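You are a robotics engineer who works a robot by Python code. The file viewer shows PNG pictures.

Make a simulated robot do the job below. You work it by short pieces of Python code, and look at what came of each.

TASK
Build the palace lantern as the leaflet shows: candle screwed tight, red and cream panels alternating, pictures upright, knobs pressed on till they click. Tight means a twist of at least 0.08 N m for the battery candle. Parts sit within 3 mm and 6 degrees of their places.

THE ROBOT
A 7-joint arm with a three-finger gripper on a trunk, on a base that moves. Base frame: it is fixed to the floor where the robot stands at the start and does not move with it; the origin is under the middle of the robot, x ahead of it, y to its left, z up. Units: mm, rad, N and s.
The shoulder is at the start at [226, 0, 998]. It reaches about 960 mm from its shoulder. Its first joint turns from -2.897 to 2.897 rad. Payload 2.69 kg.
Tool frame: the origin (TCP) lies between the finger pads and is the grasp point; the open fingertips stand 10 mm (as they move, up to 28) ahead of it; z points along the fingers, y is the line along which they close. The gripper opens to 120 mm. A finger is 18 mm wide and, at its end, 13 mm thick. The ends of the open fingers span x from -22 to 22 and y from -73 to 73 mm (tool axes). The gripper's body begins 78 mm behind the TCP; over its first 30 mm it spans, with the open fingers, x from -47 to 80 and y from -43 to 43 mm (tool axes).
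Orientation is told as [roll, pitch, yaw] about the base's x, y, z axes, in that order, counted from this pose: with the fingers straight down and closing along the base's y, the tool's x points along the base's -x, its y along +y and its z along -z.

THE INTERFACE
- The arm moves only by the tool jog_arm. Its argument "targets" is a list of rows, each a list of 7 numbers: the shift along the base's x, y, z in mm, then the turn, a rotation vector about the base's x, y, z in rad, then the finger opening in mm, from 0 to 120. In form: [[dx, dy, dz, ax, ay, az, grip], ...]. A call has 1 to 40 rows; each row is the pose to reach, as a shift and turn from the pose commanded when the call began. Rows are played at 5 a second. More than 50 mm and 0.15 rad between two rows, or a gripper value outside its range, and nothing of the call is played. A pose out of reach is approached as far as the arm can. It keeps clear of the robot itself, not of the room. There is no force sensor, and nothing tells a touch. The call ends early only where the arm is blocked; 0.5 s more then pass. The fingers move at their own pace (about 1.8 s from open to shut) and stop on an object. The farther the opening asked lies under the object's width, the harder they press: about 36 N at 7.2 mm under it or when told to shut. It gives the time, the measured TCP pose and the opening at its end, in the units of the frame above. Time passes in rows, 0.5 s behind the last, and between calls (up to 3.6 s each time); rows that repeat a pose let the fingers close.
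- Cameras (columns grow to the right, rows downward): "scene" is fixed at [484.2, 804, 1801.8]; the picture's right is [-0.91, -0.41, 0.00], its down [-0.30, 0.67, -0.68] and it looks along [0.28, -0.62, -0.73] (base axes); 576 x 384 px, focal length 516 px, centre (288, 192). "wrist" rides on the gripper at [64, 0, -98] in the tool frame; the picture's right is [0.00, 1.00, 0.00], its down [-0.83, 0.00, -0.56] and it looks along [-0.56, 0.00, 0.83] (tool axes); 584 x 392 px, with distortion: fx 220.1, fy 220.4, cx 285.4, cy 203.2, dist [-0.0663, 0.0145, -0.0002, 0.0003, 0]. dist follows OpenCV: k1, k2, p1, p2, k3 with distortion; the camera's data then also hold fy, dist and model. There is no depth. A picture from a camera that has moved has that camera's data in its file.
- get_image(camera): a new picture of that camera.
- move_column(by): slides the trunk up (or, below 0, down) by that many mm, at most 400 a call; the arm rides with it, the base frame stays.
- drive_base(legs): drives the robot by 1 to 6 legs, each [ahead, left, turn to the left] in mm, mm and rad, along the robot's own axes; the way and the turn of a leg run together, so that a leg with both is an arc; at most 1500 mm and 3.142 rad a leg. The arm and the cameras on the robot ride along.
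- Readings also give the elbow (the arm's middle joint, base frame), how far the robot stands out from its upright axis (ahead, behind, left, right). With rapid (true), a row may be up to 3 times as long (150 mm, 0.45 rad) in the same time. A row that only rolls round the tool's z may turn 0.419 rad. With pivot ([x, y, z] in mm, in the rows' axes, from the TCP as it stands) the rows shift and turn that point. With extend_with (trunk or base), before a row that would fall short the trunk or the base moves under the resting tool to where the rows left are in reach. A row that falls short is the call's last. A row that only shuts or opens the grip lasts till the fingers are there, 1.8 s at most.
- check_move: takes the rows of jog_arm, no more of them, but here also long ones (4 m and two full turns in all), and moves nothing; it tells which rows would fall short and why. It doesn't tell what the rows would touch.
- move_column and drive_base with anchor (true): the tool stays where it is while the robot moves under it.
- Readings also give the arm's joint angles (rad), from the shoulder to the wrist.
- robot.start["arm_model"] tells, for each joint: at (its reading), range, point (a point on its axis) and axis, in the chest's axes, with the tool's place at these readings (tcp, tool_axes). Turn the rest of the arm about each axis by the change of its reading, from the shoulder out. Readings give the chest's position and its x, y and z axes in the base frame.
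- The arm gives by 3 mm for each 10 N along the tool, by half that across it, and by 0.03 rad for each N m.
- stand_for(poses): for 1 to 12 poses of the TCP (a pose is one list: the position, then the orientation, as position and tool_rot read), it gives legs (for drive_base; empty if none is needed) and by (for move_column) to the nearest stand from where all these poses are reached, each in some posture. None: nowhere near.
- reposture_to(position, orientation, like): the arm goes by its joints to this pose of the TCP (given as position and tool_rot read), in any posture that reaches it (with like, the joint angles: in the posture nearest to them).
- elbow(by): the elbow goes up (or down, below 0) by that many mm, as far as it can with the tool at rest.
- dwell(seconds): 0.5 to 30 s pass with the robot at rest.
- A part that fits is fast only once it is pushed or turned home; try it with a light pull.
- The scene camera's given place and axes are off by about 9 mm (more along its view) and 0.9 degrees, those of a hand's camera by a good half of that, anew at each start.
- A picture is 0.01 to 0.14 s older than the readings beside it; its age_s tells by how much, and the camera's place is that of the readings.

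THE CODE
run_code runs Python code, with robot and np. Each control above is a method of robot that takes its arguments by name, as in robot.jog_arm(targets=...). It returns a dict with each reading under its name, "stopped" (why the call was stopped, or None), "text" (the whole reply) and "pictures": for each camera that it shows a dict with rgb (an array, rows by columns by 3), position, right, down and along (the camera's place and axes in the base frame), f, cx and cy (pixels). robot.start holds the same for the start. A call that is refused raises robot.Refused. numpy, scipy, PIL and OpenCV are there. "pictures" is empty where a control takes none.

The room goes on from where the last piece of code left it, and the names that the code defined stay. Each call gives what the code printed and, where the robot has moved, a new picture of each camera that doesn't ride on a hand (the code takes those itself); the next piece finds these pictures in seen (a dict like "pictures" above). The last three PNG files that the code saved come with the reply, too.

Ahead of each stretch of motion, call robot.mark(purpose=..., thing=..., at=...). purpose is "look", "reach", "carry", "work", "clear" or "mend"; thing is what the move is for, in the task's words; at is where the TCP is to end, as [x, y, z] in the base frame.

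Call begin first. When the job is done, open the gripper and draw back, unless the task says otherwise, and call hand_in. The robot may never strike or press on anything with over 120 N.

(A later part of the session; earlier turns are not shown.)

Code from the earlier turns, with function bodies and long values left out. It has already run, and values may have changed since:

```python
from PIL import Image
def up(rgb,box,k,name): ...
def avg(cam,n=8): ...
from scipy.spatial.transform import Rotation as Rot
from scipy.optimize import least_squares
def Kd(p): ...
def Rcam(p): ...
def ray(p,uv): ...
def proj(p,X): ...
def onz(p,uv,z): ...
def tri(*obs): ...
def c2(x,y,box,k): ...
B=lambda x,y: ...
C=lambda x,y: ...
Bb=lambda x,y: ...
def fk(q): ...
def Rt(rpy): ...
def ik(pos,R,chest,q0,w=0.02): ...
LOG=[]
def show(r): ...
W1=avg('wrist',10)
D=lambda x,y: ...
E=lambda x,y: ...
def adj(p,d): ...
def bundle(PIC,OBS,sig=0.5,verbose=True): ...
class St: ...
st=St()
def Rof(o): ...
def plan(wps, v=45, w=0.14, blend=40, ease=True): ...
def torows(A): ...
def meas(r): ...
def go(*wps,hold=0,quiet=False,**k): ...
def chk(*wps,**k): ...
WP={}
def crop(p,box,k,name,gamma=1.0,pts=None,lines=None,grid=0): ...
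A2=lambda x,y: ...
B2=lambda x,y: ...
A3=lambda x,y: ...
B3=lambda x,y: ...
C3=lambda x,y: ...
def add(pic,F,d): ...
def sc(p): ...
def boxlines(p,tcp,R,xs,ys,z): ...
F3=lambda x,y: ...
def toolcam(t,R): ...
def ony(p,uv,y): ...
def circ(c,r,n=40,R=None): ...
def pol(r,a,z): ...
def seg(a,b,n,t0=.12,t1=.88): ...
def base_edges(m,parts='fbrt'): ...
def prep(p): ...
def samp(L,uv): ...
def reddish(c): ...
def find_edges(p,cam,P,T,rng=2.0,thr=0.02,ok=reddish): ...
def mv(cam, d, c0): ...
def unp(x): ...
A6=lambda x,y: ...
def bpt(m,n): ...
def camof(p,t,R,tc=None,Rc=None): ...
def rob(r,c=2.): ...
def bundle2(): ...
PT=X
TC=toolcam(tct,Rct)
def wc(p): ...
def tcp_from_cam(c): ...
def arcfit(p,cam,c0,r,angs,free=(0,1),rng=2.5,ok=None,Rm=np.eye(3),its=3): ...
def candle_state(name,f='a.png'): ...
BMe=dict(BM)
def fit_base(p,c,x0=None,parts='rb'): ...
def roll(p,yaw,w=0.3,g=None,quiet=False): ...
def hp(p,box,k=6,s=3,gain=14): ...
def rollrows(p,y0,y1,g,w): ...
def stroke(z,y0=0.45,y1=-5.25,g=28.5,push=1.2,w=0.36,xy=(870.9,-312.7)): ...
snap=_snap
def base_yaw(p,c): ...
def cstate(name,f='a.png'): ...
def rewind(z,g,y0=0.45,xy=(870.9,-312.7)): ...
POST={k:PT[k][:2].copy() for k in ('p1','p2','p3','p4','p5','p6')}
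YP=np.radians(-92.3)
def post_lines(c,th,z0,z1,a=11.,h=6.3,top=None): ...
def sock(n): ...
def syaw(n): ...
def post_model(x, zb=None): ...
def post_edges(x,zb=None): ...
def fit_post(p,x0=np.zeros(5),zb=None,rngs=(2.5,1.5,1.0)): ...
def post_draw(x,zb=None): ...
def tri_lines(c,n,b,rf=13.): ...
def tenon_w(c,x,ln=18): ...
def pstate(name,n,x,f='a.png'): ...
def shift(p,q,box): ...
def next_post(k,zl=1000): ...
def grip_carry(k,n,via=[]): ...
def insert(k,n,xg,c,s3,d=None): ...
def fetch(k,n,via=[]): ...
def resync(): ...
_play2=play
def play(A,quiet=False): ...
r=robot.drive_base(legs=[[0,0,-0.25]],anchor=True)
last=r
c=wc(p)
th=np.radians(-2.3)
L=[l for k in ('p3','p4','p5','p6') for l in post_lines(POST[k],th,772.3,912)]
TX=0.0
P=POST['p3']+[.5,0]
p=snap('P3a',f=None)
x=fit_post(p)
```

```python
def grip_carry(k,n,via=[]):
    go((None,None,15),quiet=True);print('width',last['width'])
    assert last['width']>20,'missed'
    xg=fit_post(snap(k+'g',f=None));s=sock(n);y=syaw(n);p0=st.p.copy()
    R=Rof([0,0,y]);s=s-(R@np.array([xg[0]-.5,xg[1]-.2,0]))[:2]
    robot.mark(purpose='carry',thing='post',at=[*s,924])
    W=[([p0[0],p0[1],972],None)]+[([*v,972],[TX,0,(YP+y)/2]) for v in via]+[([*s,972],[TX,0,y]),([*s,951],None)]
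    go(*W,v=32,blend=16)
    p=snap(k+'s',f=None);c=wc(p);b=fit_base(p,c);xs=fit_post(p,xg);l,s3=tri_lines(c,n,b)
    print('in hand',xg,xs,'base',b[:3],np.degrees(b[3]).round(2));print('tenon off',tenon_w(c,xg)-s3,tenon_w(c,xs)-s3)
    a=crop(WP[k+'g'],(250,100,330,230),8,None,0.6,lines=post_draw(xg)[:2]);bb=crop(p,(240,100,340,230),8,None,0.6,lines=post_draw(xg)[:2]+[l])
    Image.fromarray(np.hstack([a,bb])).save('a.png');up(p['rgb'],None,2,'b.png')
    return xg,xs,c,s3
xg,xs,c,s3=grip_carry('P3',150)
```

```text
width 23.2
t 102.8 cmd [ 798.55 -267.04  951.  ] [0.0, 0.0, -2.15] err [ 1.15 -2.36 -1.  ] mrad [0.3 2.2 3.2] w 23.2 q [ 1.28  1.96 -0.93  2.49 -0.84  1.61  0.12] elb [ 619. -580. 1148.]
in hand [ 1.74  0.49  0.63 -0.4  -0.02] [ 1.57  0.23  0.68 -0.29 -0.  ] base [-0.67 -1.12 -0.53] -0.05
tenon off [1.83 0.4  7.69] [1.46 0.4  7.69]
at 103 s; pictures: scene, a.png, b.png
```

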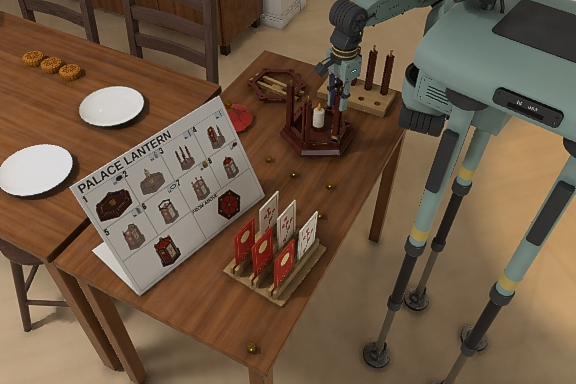

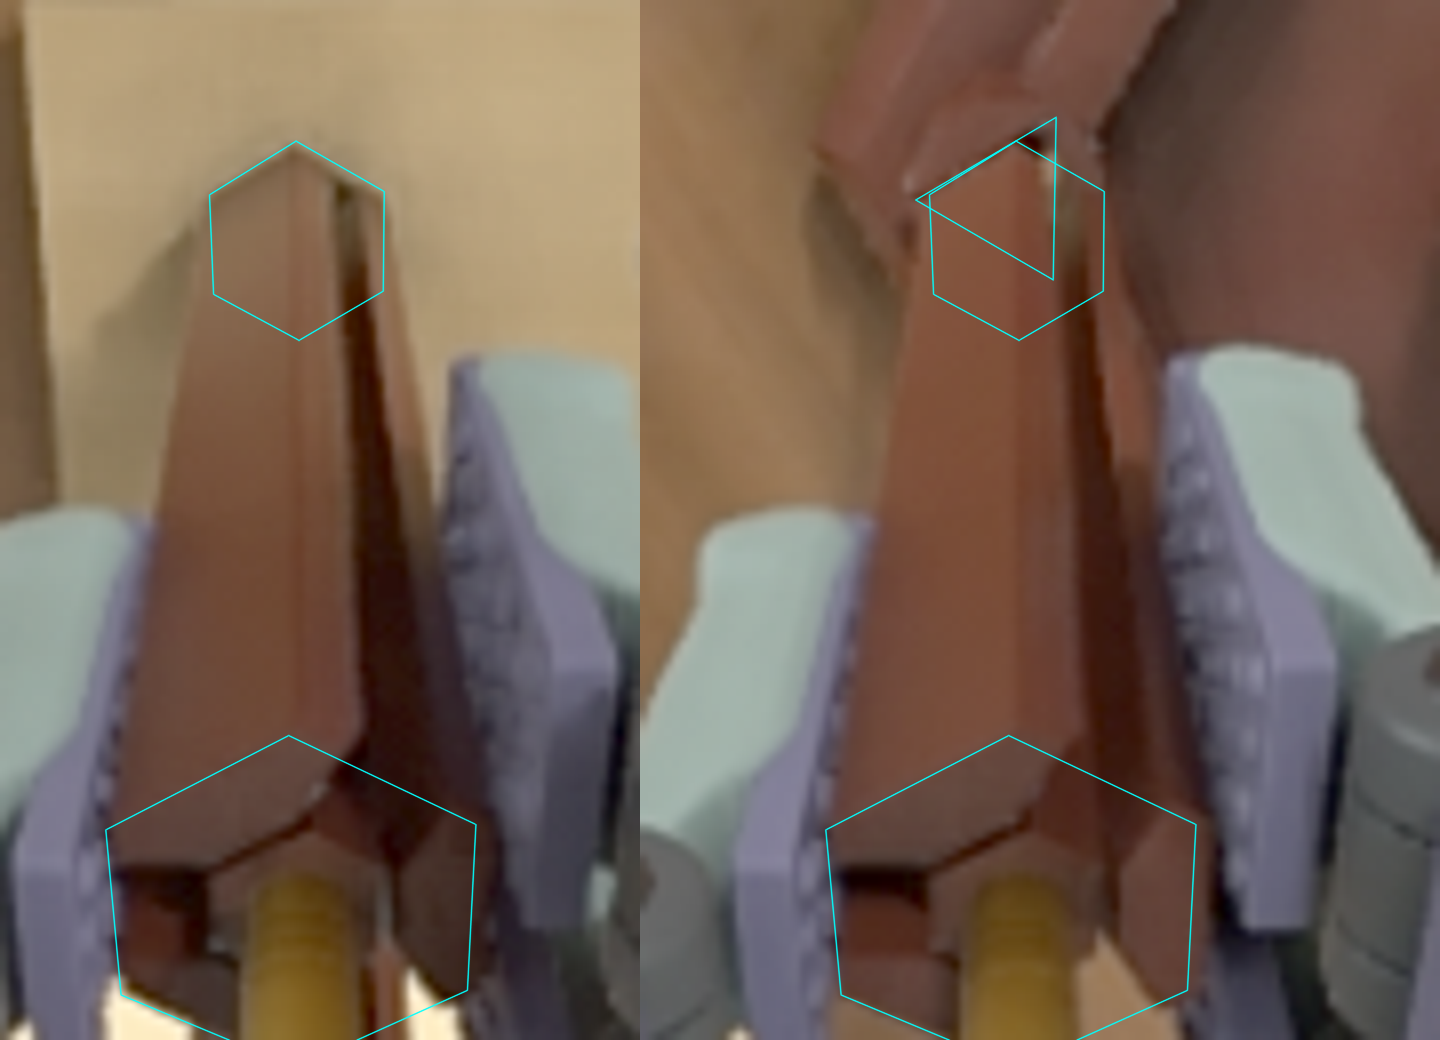

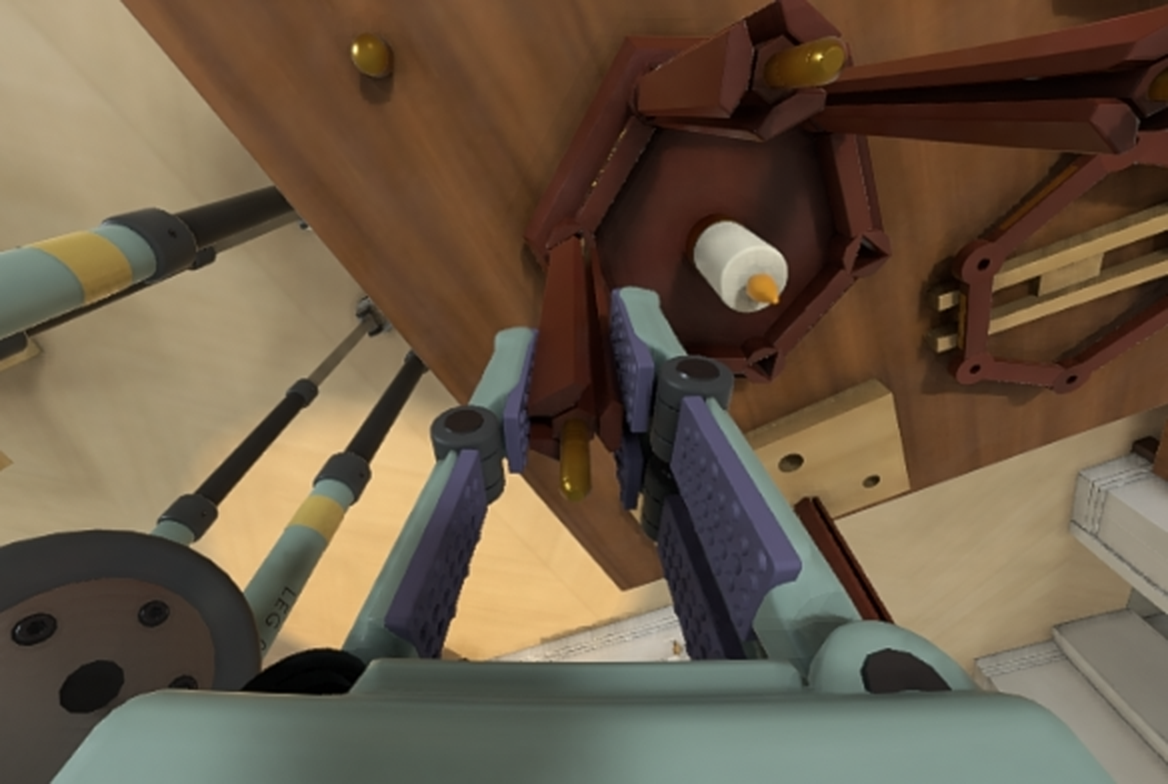

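```python
insert('P3',150,xg,c,s3)
```

```text
t 104.2 cmd [ 797.17 -267.13  920.5 ] [0.0, 0.0, -2.15] err [ 1.13 -0.07  4.  ] mrad [1.4 0.3 3.2] w 23.2 q [ 1.28  1.94 -1.    2.54 -0.9   1.56  0.14] elb [ 620. -583. 1140.]
P3i foot rel. socket [0.61 0.31 0.77] TCP z rel 925.27 base [-0.46 -0.2  -0.24] -0.09
pin slip [-0.   -0.24  0.95]
at 104 s; pictures: scene, a.png
```

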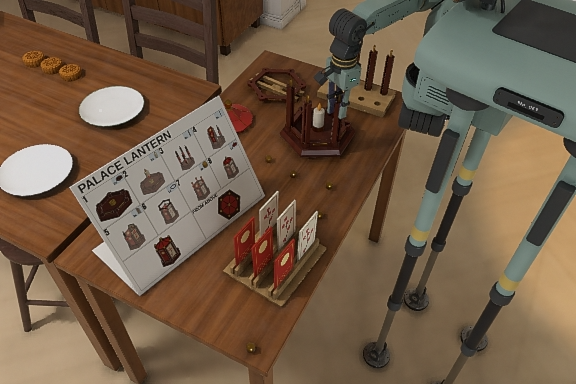

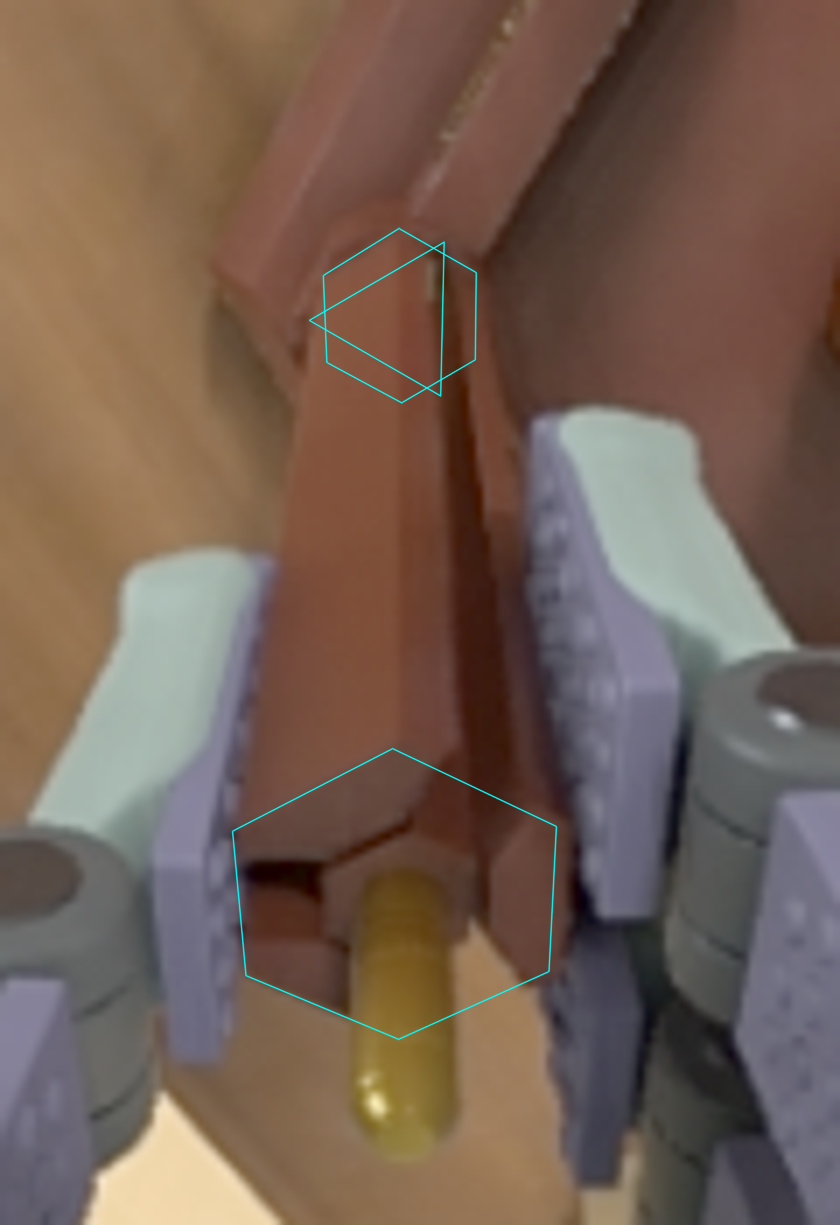

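```python
st.p+=[.7,-.7,-.4]
xg,xs,c,s3=fetch('P4',330)
```

```text
t 108.0 cmd [ 853.36 -578.03  901.  ] [0.0, 0.0, -1.611] err [-0.06 -0.17 -1.3 ] mrad [ 0.2  5.  -3.1] w 33.9 q [ 1.64  1.77 -1.32  1.99 -1.28  1.71 -1.38] elb [ 499. -598. 1075.]
before closing [-1.79 -1.74  1.13  2.36 -0.01]
Traceback (most recent call last):
  File "code54", line 2, in <module>
    xg,xs,c,s3=fetch('P4',330)
               ~~~~~^^^^^^^^^^
  File "code48", line 6, in fetch
    crop(p,(230,80,350,300),6,'a.png',0.6,lines=post_draw(x)[:2]);raise RuntimeError('off centre')
                                                                  ^^^^^^^^^^^^^^^^^^^^^^^^^^^^^^^^
RuntimeError: off centre
at 108 s; pictures: scene, a.png
```

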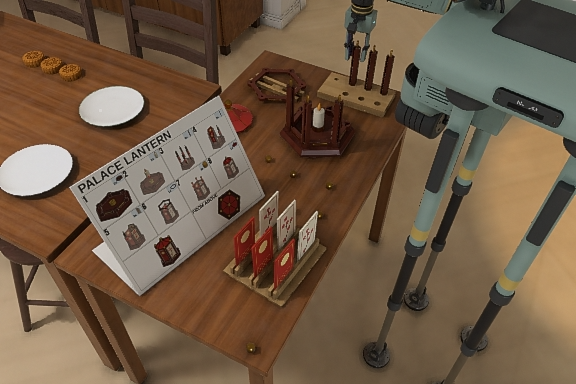

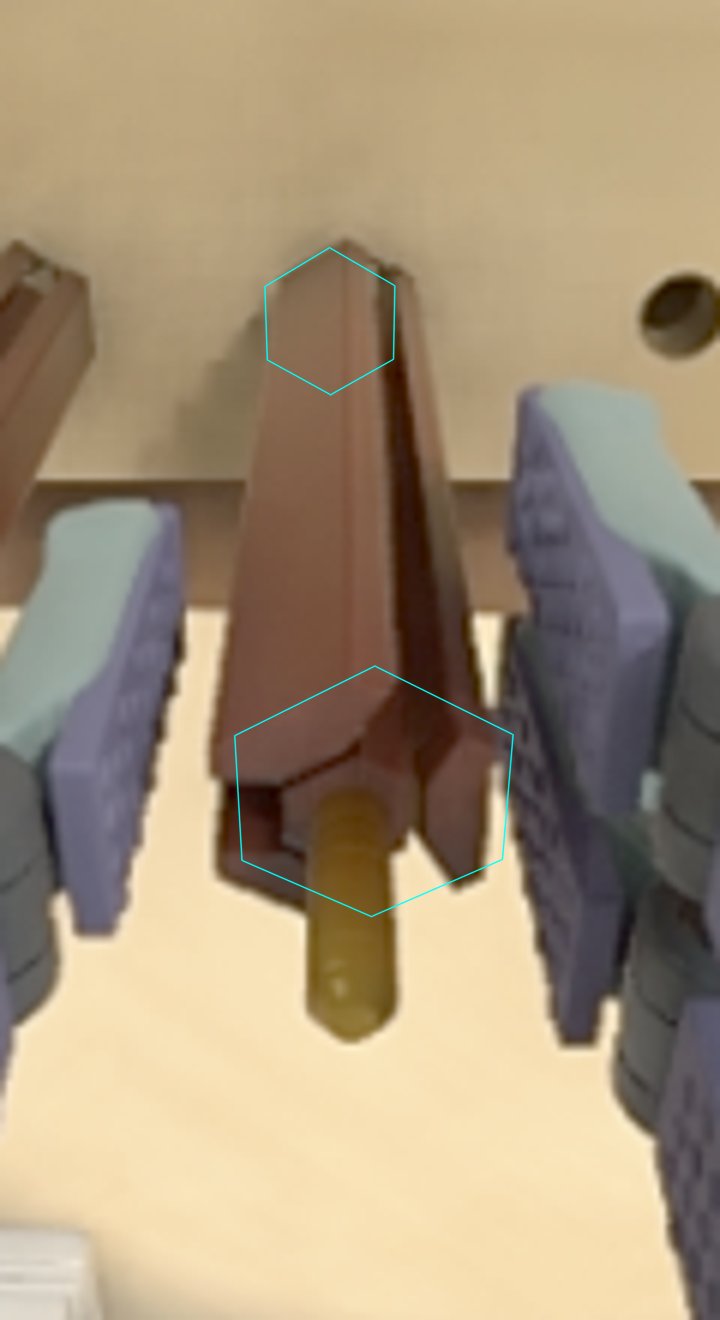

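```python
def fit_post(p,x0=None,zb=None,rngs=(1.5,1.0,1.0)):
    best=None
    for y0 in ((-1,.3,1.5) if x0 is None else (None,)):
        x=np.array([.5,y0,.5,.6,0]) if x0 is None else np.array(x0,float)
        for rng in rngs:
            P,T=post_edges(x,zb);e,n,g=find_edges(p,TC,P,T,rng,thr=.012,ok=None);g[-20:]=False
            s=least_squares(lambda x:np.r_[rob(((proj(TC,post_edges(x,zb)[0])-e)*n).sum(1)[g]/.3,1),x[4]/.003,(x[3]-.6)/.15],x);x=s.x
        sc_=s.cost+1.5*(~g).sum()
        if best is None or sc_<best[0]:best=(sc_,x)
    return best[1]
for k in ('P1g','P2a','P2g','P3a','P3g','P4a'):print(k,fit_post(WP[k]))
xg,xs,c,s3=grip_carry('P4',330)
```

```text
P1g [ 0.71 -0.58  0.58  0.83  0.  ]
P2a [ 0.27  0.66  0.3   0.75 -0.  ]
P2g [ 0.17  0.68  0.65  0.53 -0.  ]
P3a [ 1.71  0.34  1.16  0.44 -0.  ]
P3g [ 1.58  0.24  1.16  0.4  -0.  ]
P4a [ 0.34  1.36  0.19  0.66 -0.  ]
width 23.2
t 111.9 cmd [ 941.82 -358.34  951.  ] [0.0, 0.0, -1.103] err [0.18 0.34 1.  ] mrad [-3.6  0.4 -8. ] w 23.2 q [ 1.16  1.93 -1.23  2.07 -1.09  1.68 -1.28] elb [ 660. -580. 1128.]
in hand [-0.27 -0.29  0.47  0.66  0.  ] [ 1.83 -0.35  0.35  0.33 -0.  ] base [0.53 0.76 0.17] -0.42
tenon off [-0.01  0.55  9.35] [-1.1   2.68  9.35]
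at 112 s; pictures: scene, a.png, b.png
```

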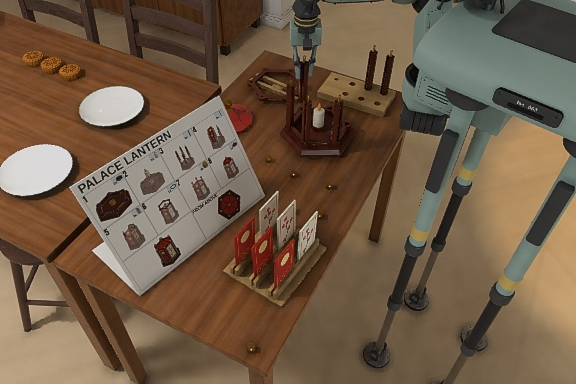

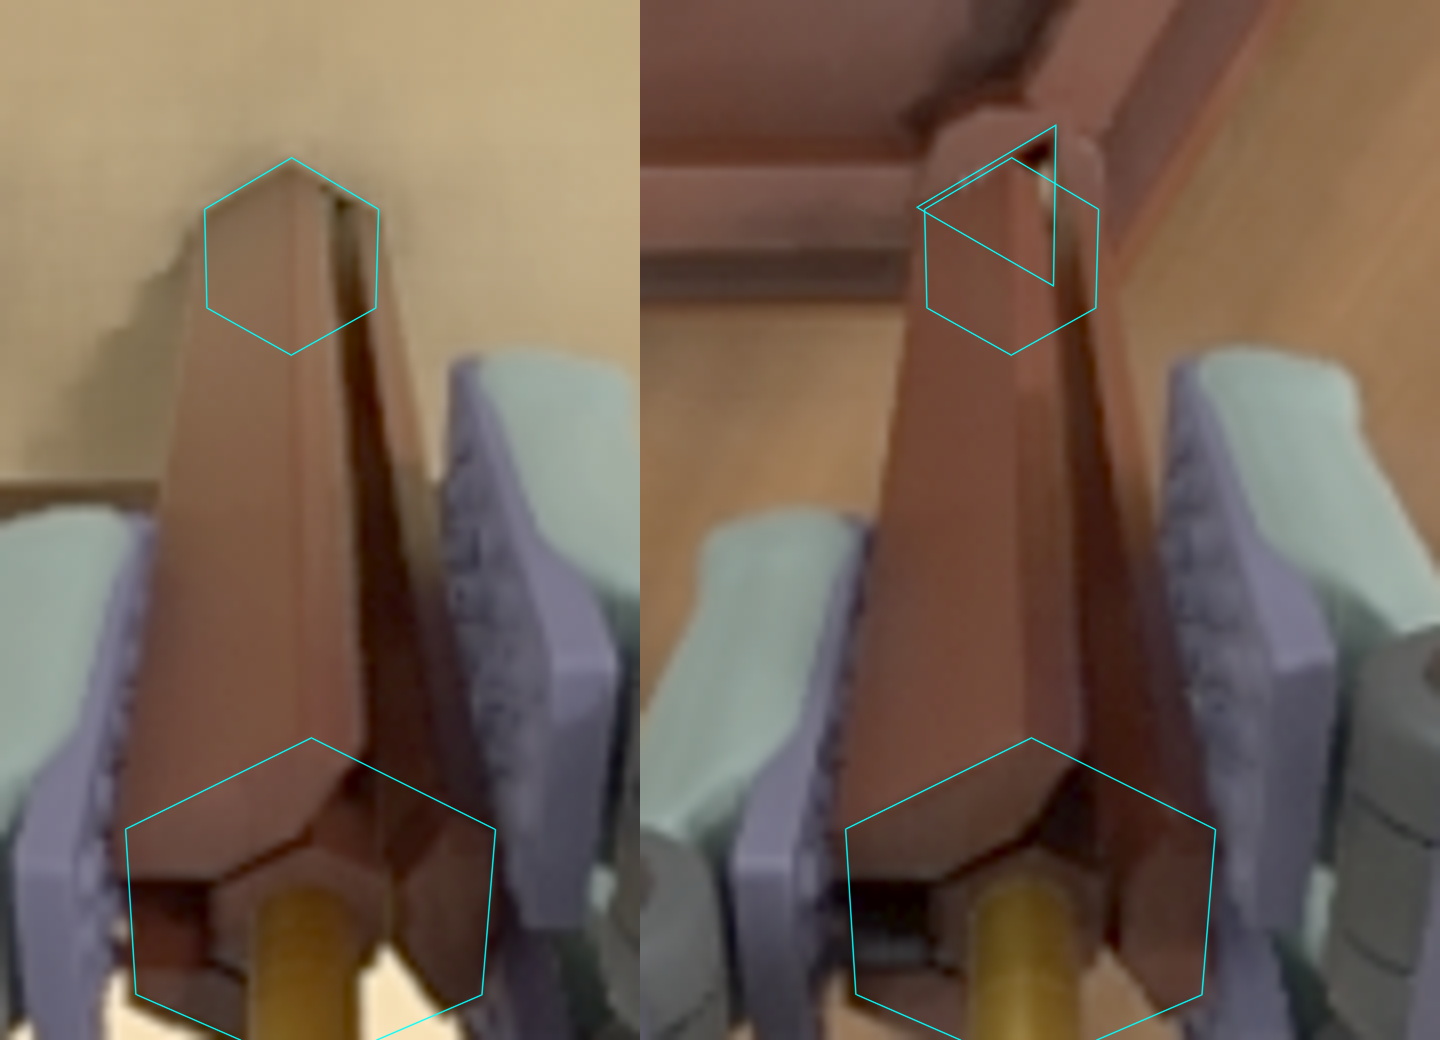

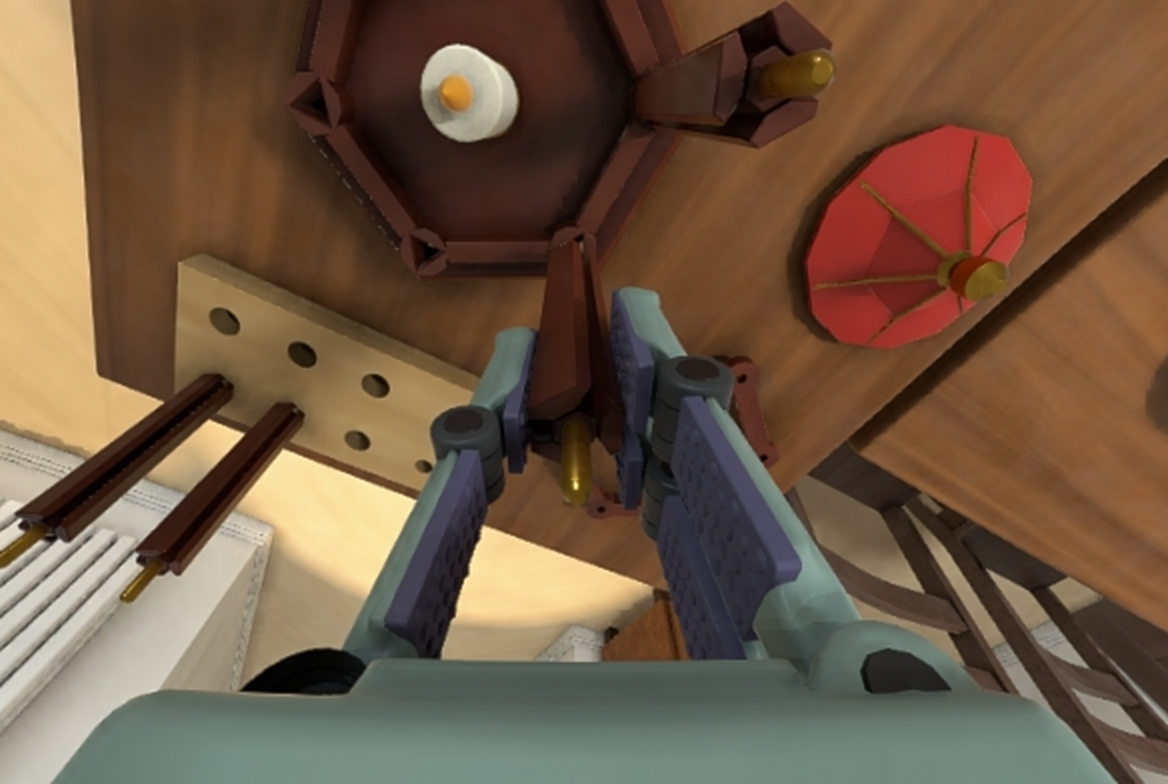

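```python
insert('P4',330,xg,c,s3)
```

```text
t 113.4 cmd [ 941.79 -358.35  920.5 ] [0.0, 0.0, -1.103] err [ 0.11 -2.05  4.2 ] mrad [-2.7 -1.3 -8. ] w 23.2 q [ 1.17  1.91 -1.28  2.1  -1.13  1.64 -1.28] elb [ 659. -579. 1121.]
P4i foot rel. socket [0.19 0.29 0.07] TCP z rel 924.57 base [ 0.09 -1.2  -0.2 ] -0.13
pin slip [-0.02 -0.02  0.95]
at 113 s; pictures: scene, a.png
```

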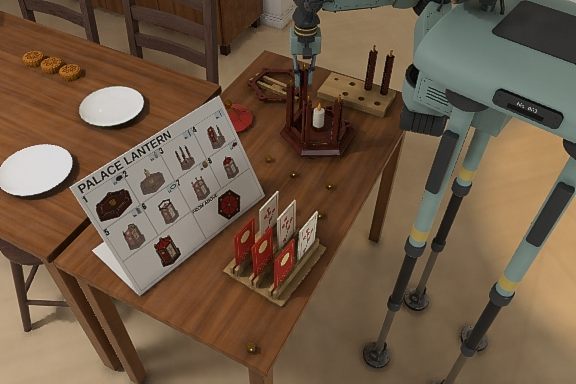

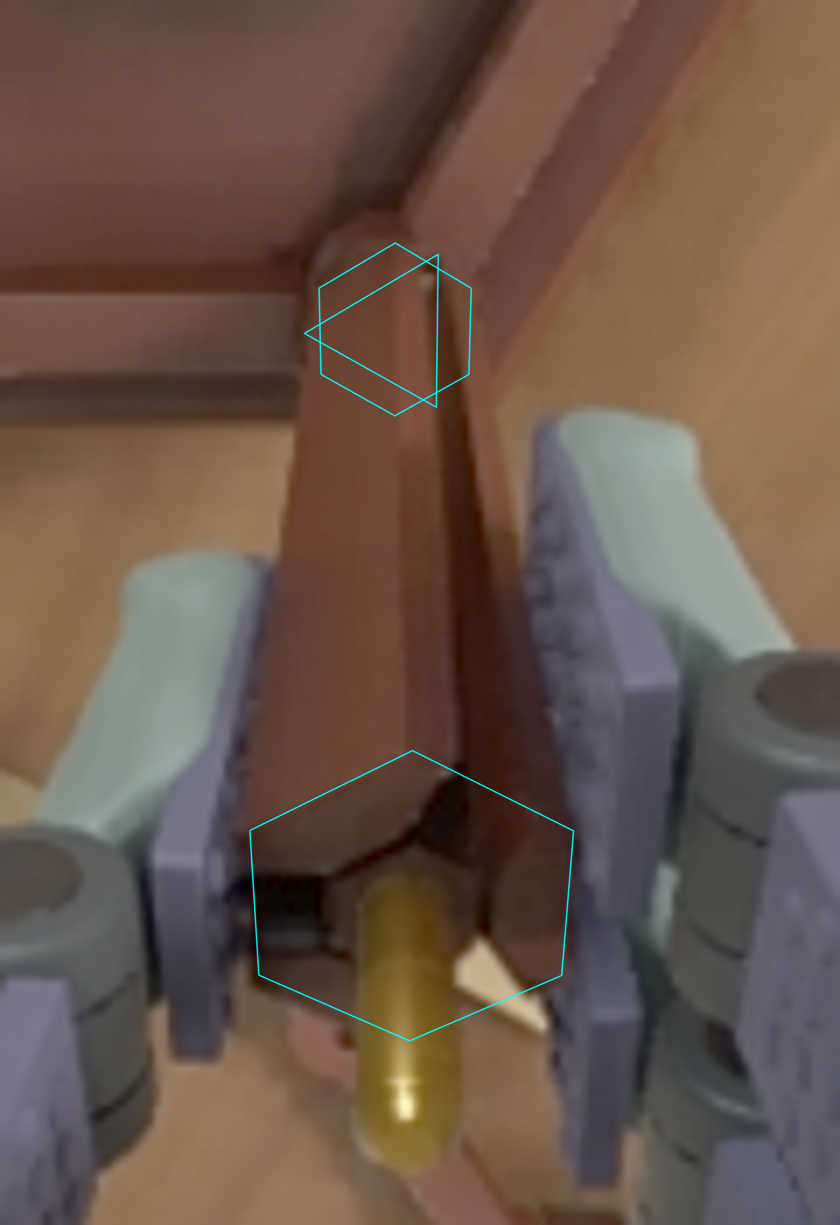

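```python
st.o[2]-=.002
xg,xs,c,s3=fetch('P5',270)
```

```text
t 117.2 cmd [ 798.22 -575.84  901.  ] [0.0, 0.0, -1.611] err [-0.62  0.44 -1.1 ] mrad [ 0.9 -2.   2.9] w 34.3 q [ 1.81  1.77 -1.27  2.1  -1.25  1.72 -1.43] elb [ 440. -583. 1069.]
before closing [ 0.83  1.21  0.38  0.83 -0.  ]
width 23.1
t 120.8 cmd [ 865.34 -397.2   951.  ] [0.0, 0.0, -2.15] err [-0.94  0.7  -1.5 ] mrad [ 2.5 -1.6 -2.8] w 23.1 q [ 1.47  1.95 -1.14  2.24 -1.01  1.65 -0.36] elb [ 558. -586. 1139.]
in hand [ 0.47  0.84  1.04  0.53 -0.  ] [ 0.27  0.66  0.24  0.23 -0.  ] base [-0.76  0.16 -1.54] -0.16
tenon off [1.07 0.59 8.61] [0.87 0.56 8.61]
at 121 s; pictures: scene, a.png, b.png
```

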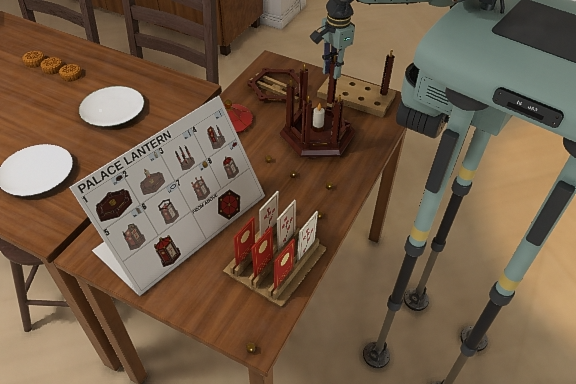

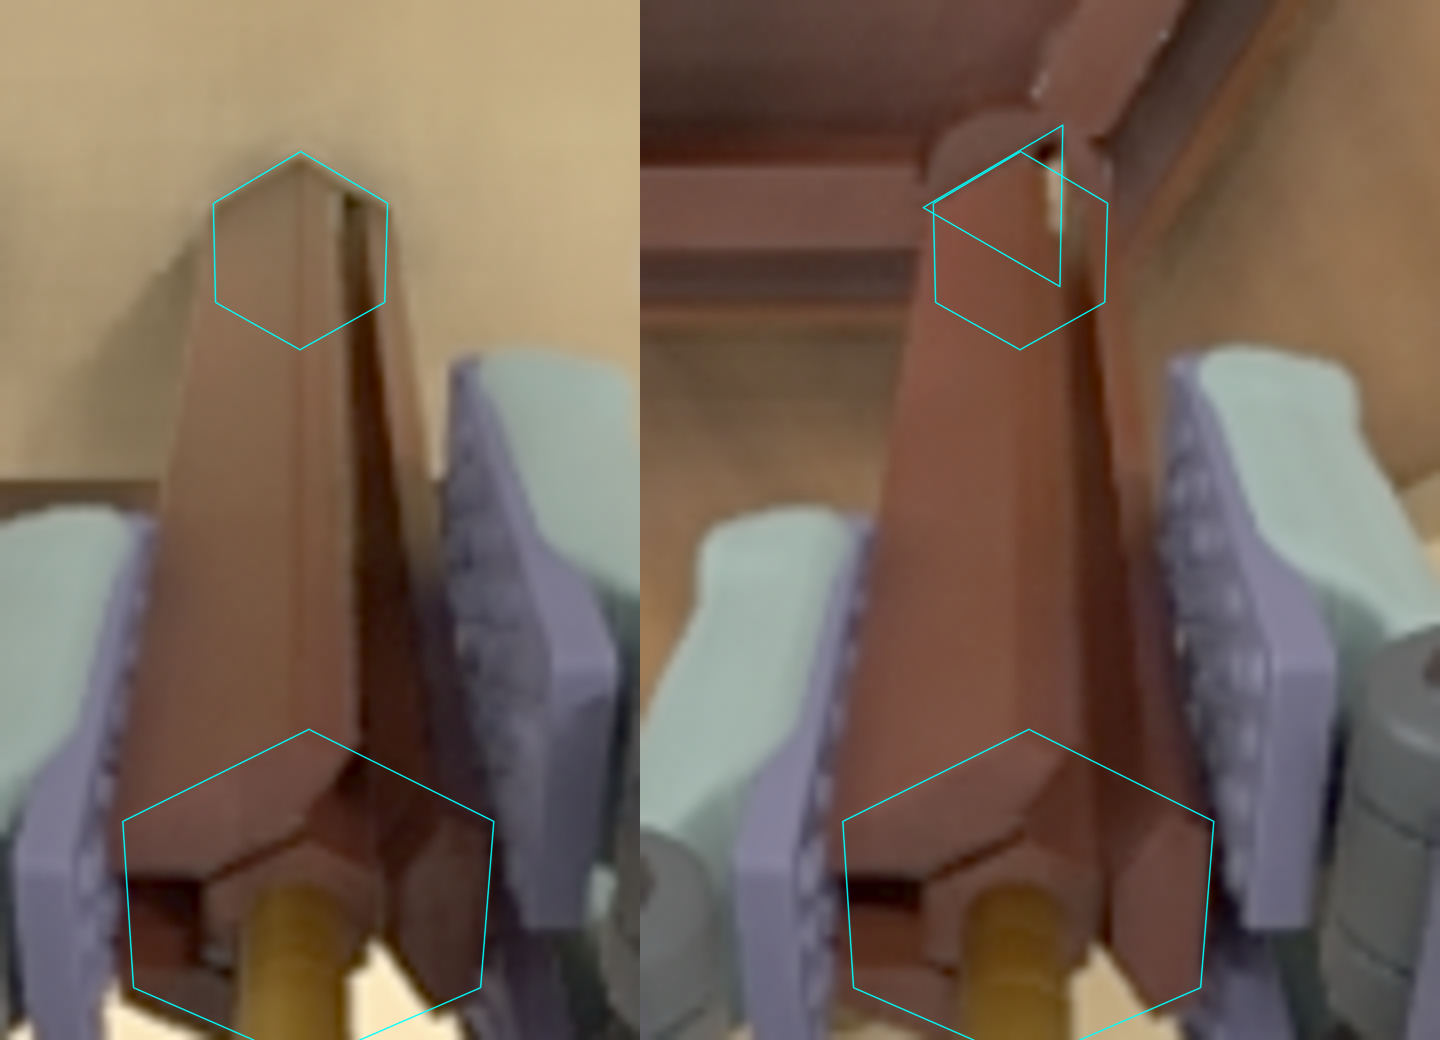

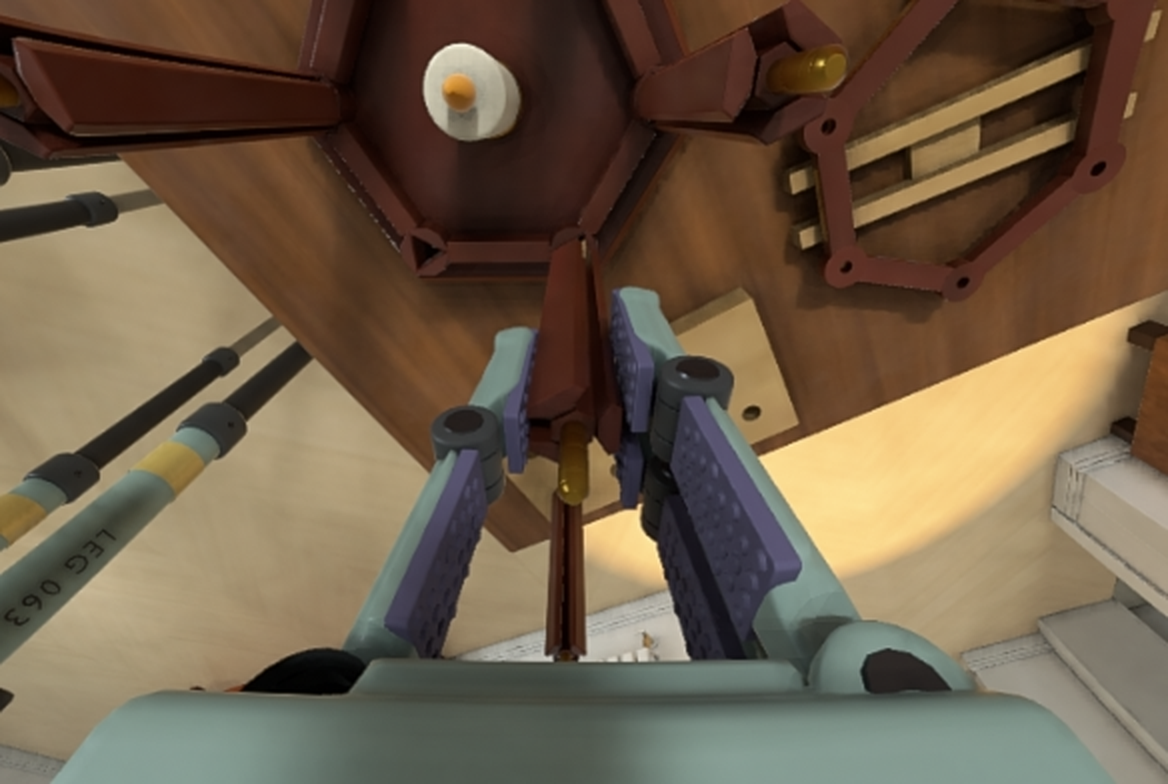

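```python
insert('P5',270,xg,c,s3)
chk(([*st.p[:2],1005],None),([*POST['p6'],985],YP),([*POST['p6'],901],None),([*POST['p6'],972],None),([*sock(210),972],syaw(210)),([*sock(210),920],None),blend=5)
chk(([*st.p[:2],1005],None),([*POST['p6'],1000],YP),([*POST['p6'],901],None),blend=25)
```

```text
t 122.2 cmd [ 864.7  -397.48  920.5 ] [0.0, 0.0, -2.15] err [-0.4  -1.02  4.3 ] mrad [ 3.9 -1.4 -0.8] w 23.1 q [ 1.47  1.92 -1.2   2.28 -1.07  1.61 -0.35] elb [ 558. -588. 1128.]
P5i foot rel. socket [ 0.97  0.67 -0.05] TCP z rel 924.45 base [-0.14 -0.61 -0.01] -0.3
pin slip [0.41 0.79 0.85]
18 every row is in reach
10 every row is in reach
at 122 s; pictures: scene, a.png
```

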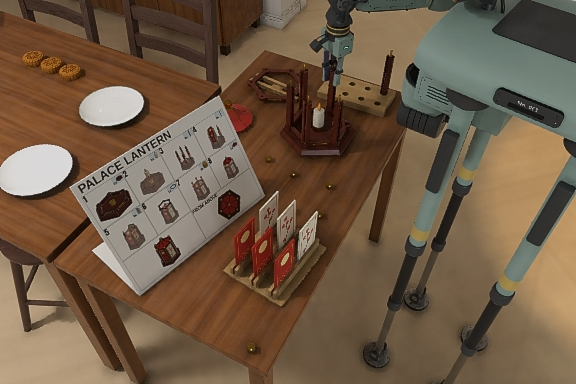

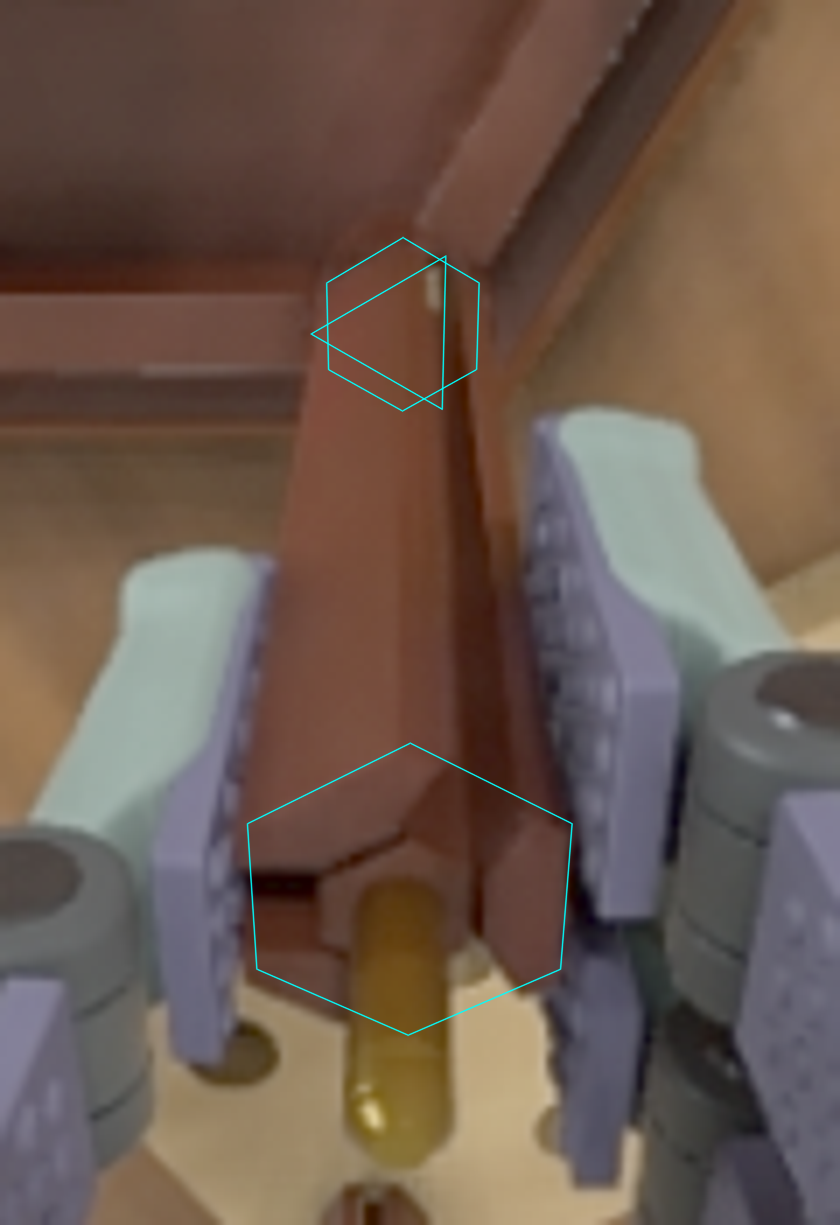

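```python
xg,xs,c,s3=fetch('P6',210)
```

```text
t 125.7 cmd [ 743.72 -574.12  901.  ] [0.0, 0.0, -1.611] err [ 0.18  0.12 -0.7 ] mrad [-4.1 -2.8 -1.1] w 33.7 q [ 2.    1.82 -1.27  2.2  -1.19  1.66 -1.52] elb [ 386. -547. 1089.]
before closing [ 0.95  0.68  0.28  0.49 -0.  ]
width 23.2
t 129.5 cmd [ 794.92 -351.52  951.  ] [0.0, 0.0, -1.103] err [-0.82  0.62  1.  ] mrad [-3.1 -0.5  0. ] w 23.2 q [ 1.58  1.93 -0.96  2.45 -0.87  1.64 -1.26] elb [ 519. -580. 1137.]
in hand [ 1.03  0.26  0.76  0.31 -0.  ] [ 0.83 -0.16  0.98  0.19 -0.  ] base [-0.12 -0.7   0.9 ] -0.18
tenon off [-0.03  1.73  8.23] [-0.32  1.31  8.23]
at 129 s; pictures: scene, a.png, b.png
```

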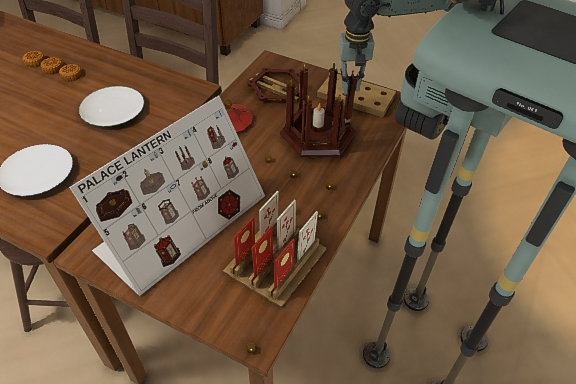

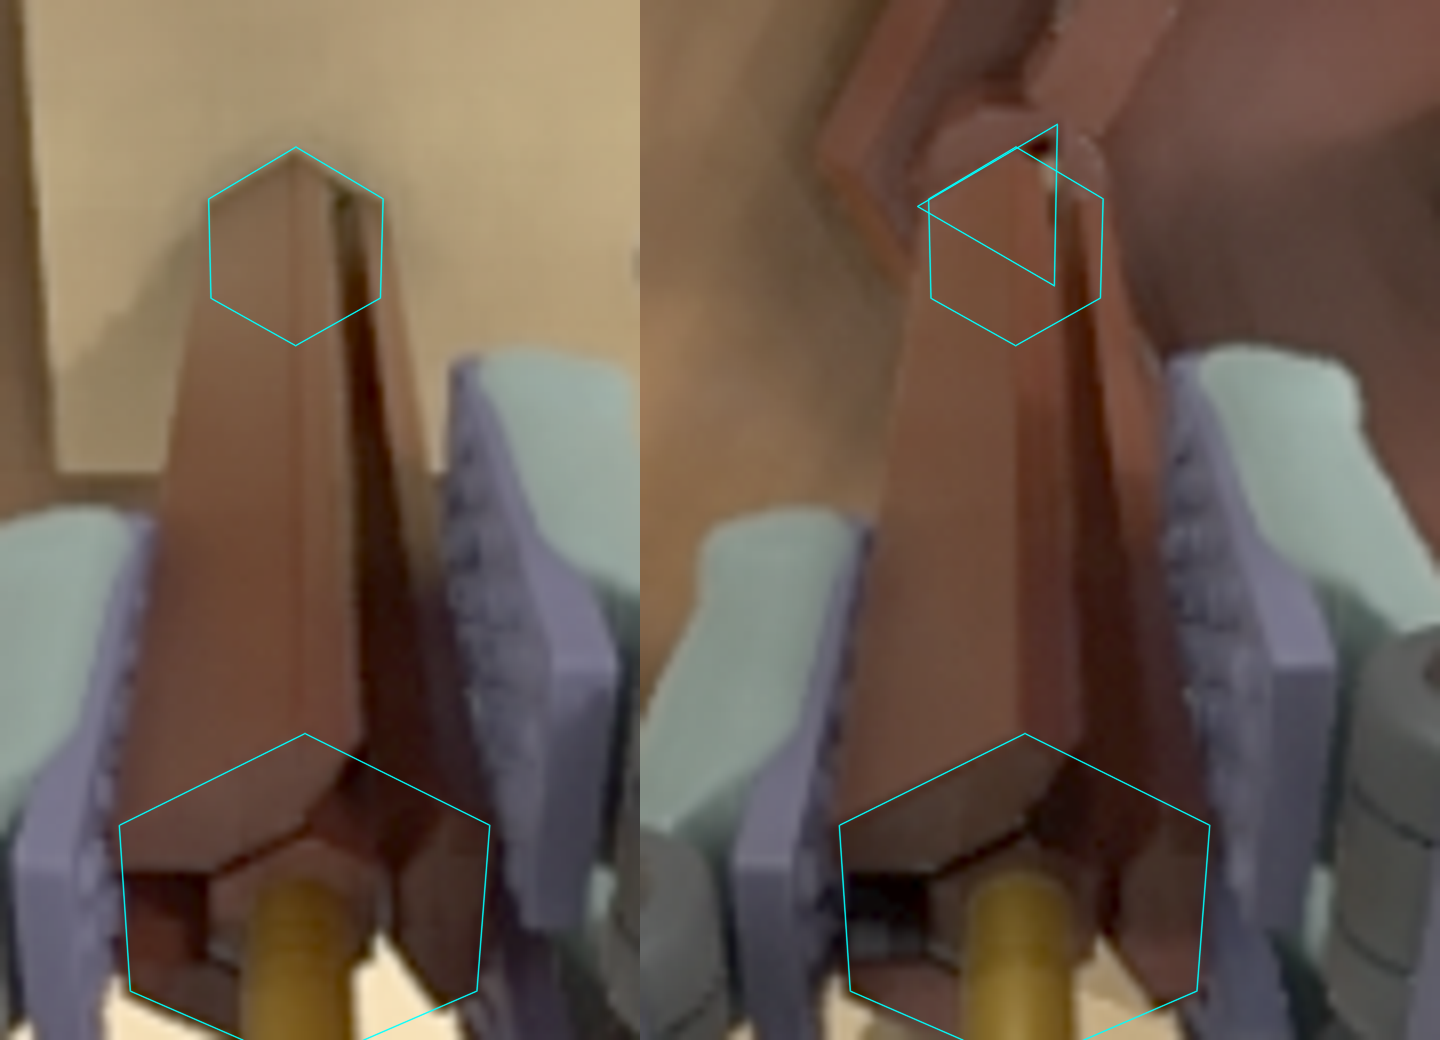

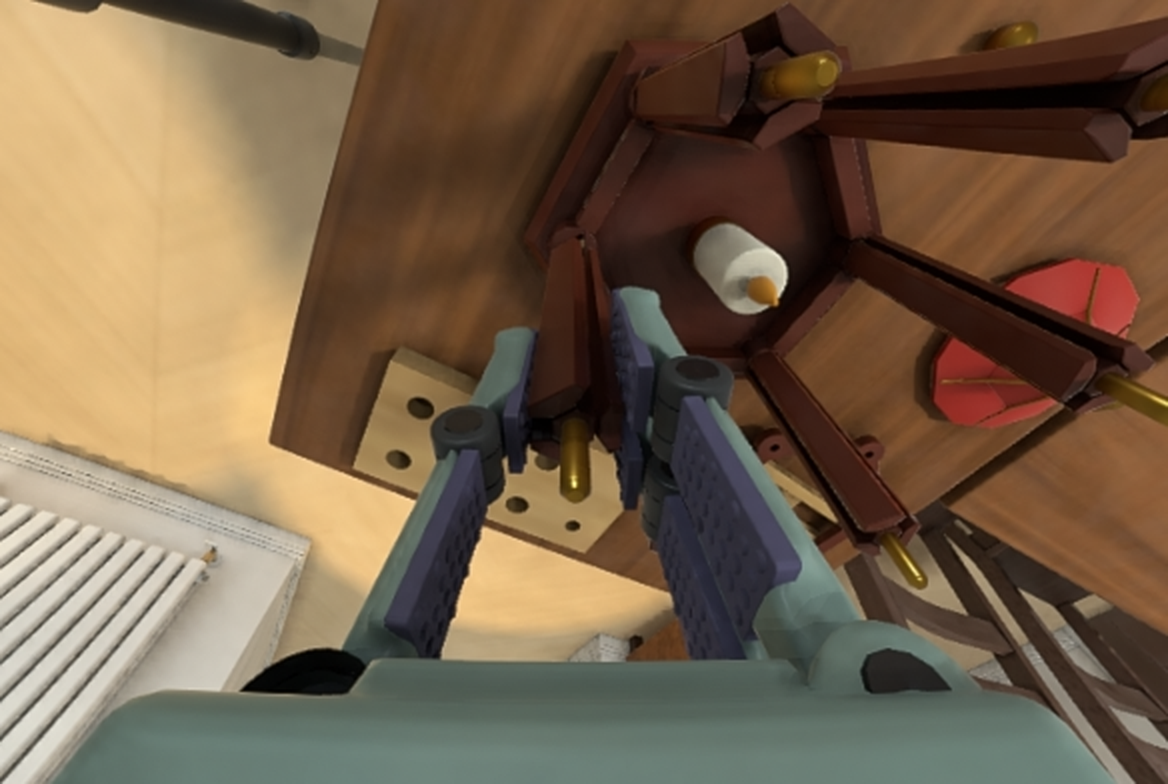

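```python
insert('P6',210,xg,c,s3)
up(WP['P6i']['rgb'],None,2.5,'b.png')
for k in ('r1a','r1b','c1a','c1b','r3a','r3b','c3a','c3b'):print(k,PT[k])
crop(W1,(300,0,584,130),5,'c.png',0.8);
```

```text
t 130.9 cmd [ 794.9  -352.72  920.5 ] [0.0, 0.0, -1.103] err [-0.4   1.32  5.1 ] mrad [ 1.8 -1.3  0. ] w 23.2 q [ 1.57  1.9  -1.02  2.5  -0.94  1.61 -1.26] elb [ 519. -586. 1125.]
P6i foot rel. socket [ 0.1  -0.33  0.89] TCP z rel 925.38 base [ 0.07 -0.11 -0.12] -0.2
pin slip [0.11 0.53 0.96]
r1a [747.9  248.16 892.65]
r1b [734.07 176.72 894.44]
c1a [730.62 154.13 894.37]
c1b [716.84  83.86 895.99]
r3a [855.15 229.76 893.24]
r3b [843.19 159.23 892.94]
c3a [837.96 135.63 893.55]
c3b [827.84  63.14 893.18]
at 131 s; pictures: scene, a.png, b.png, c.png
```

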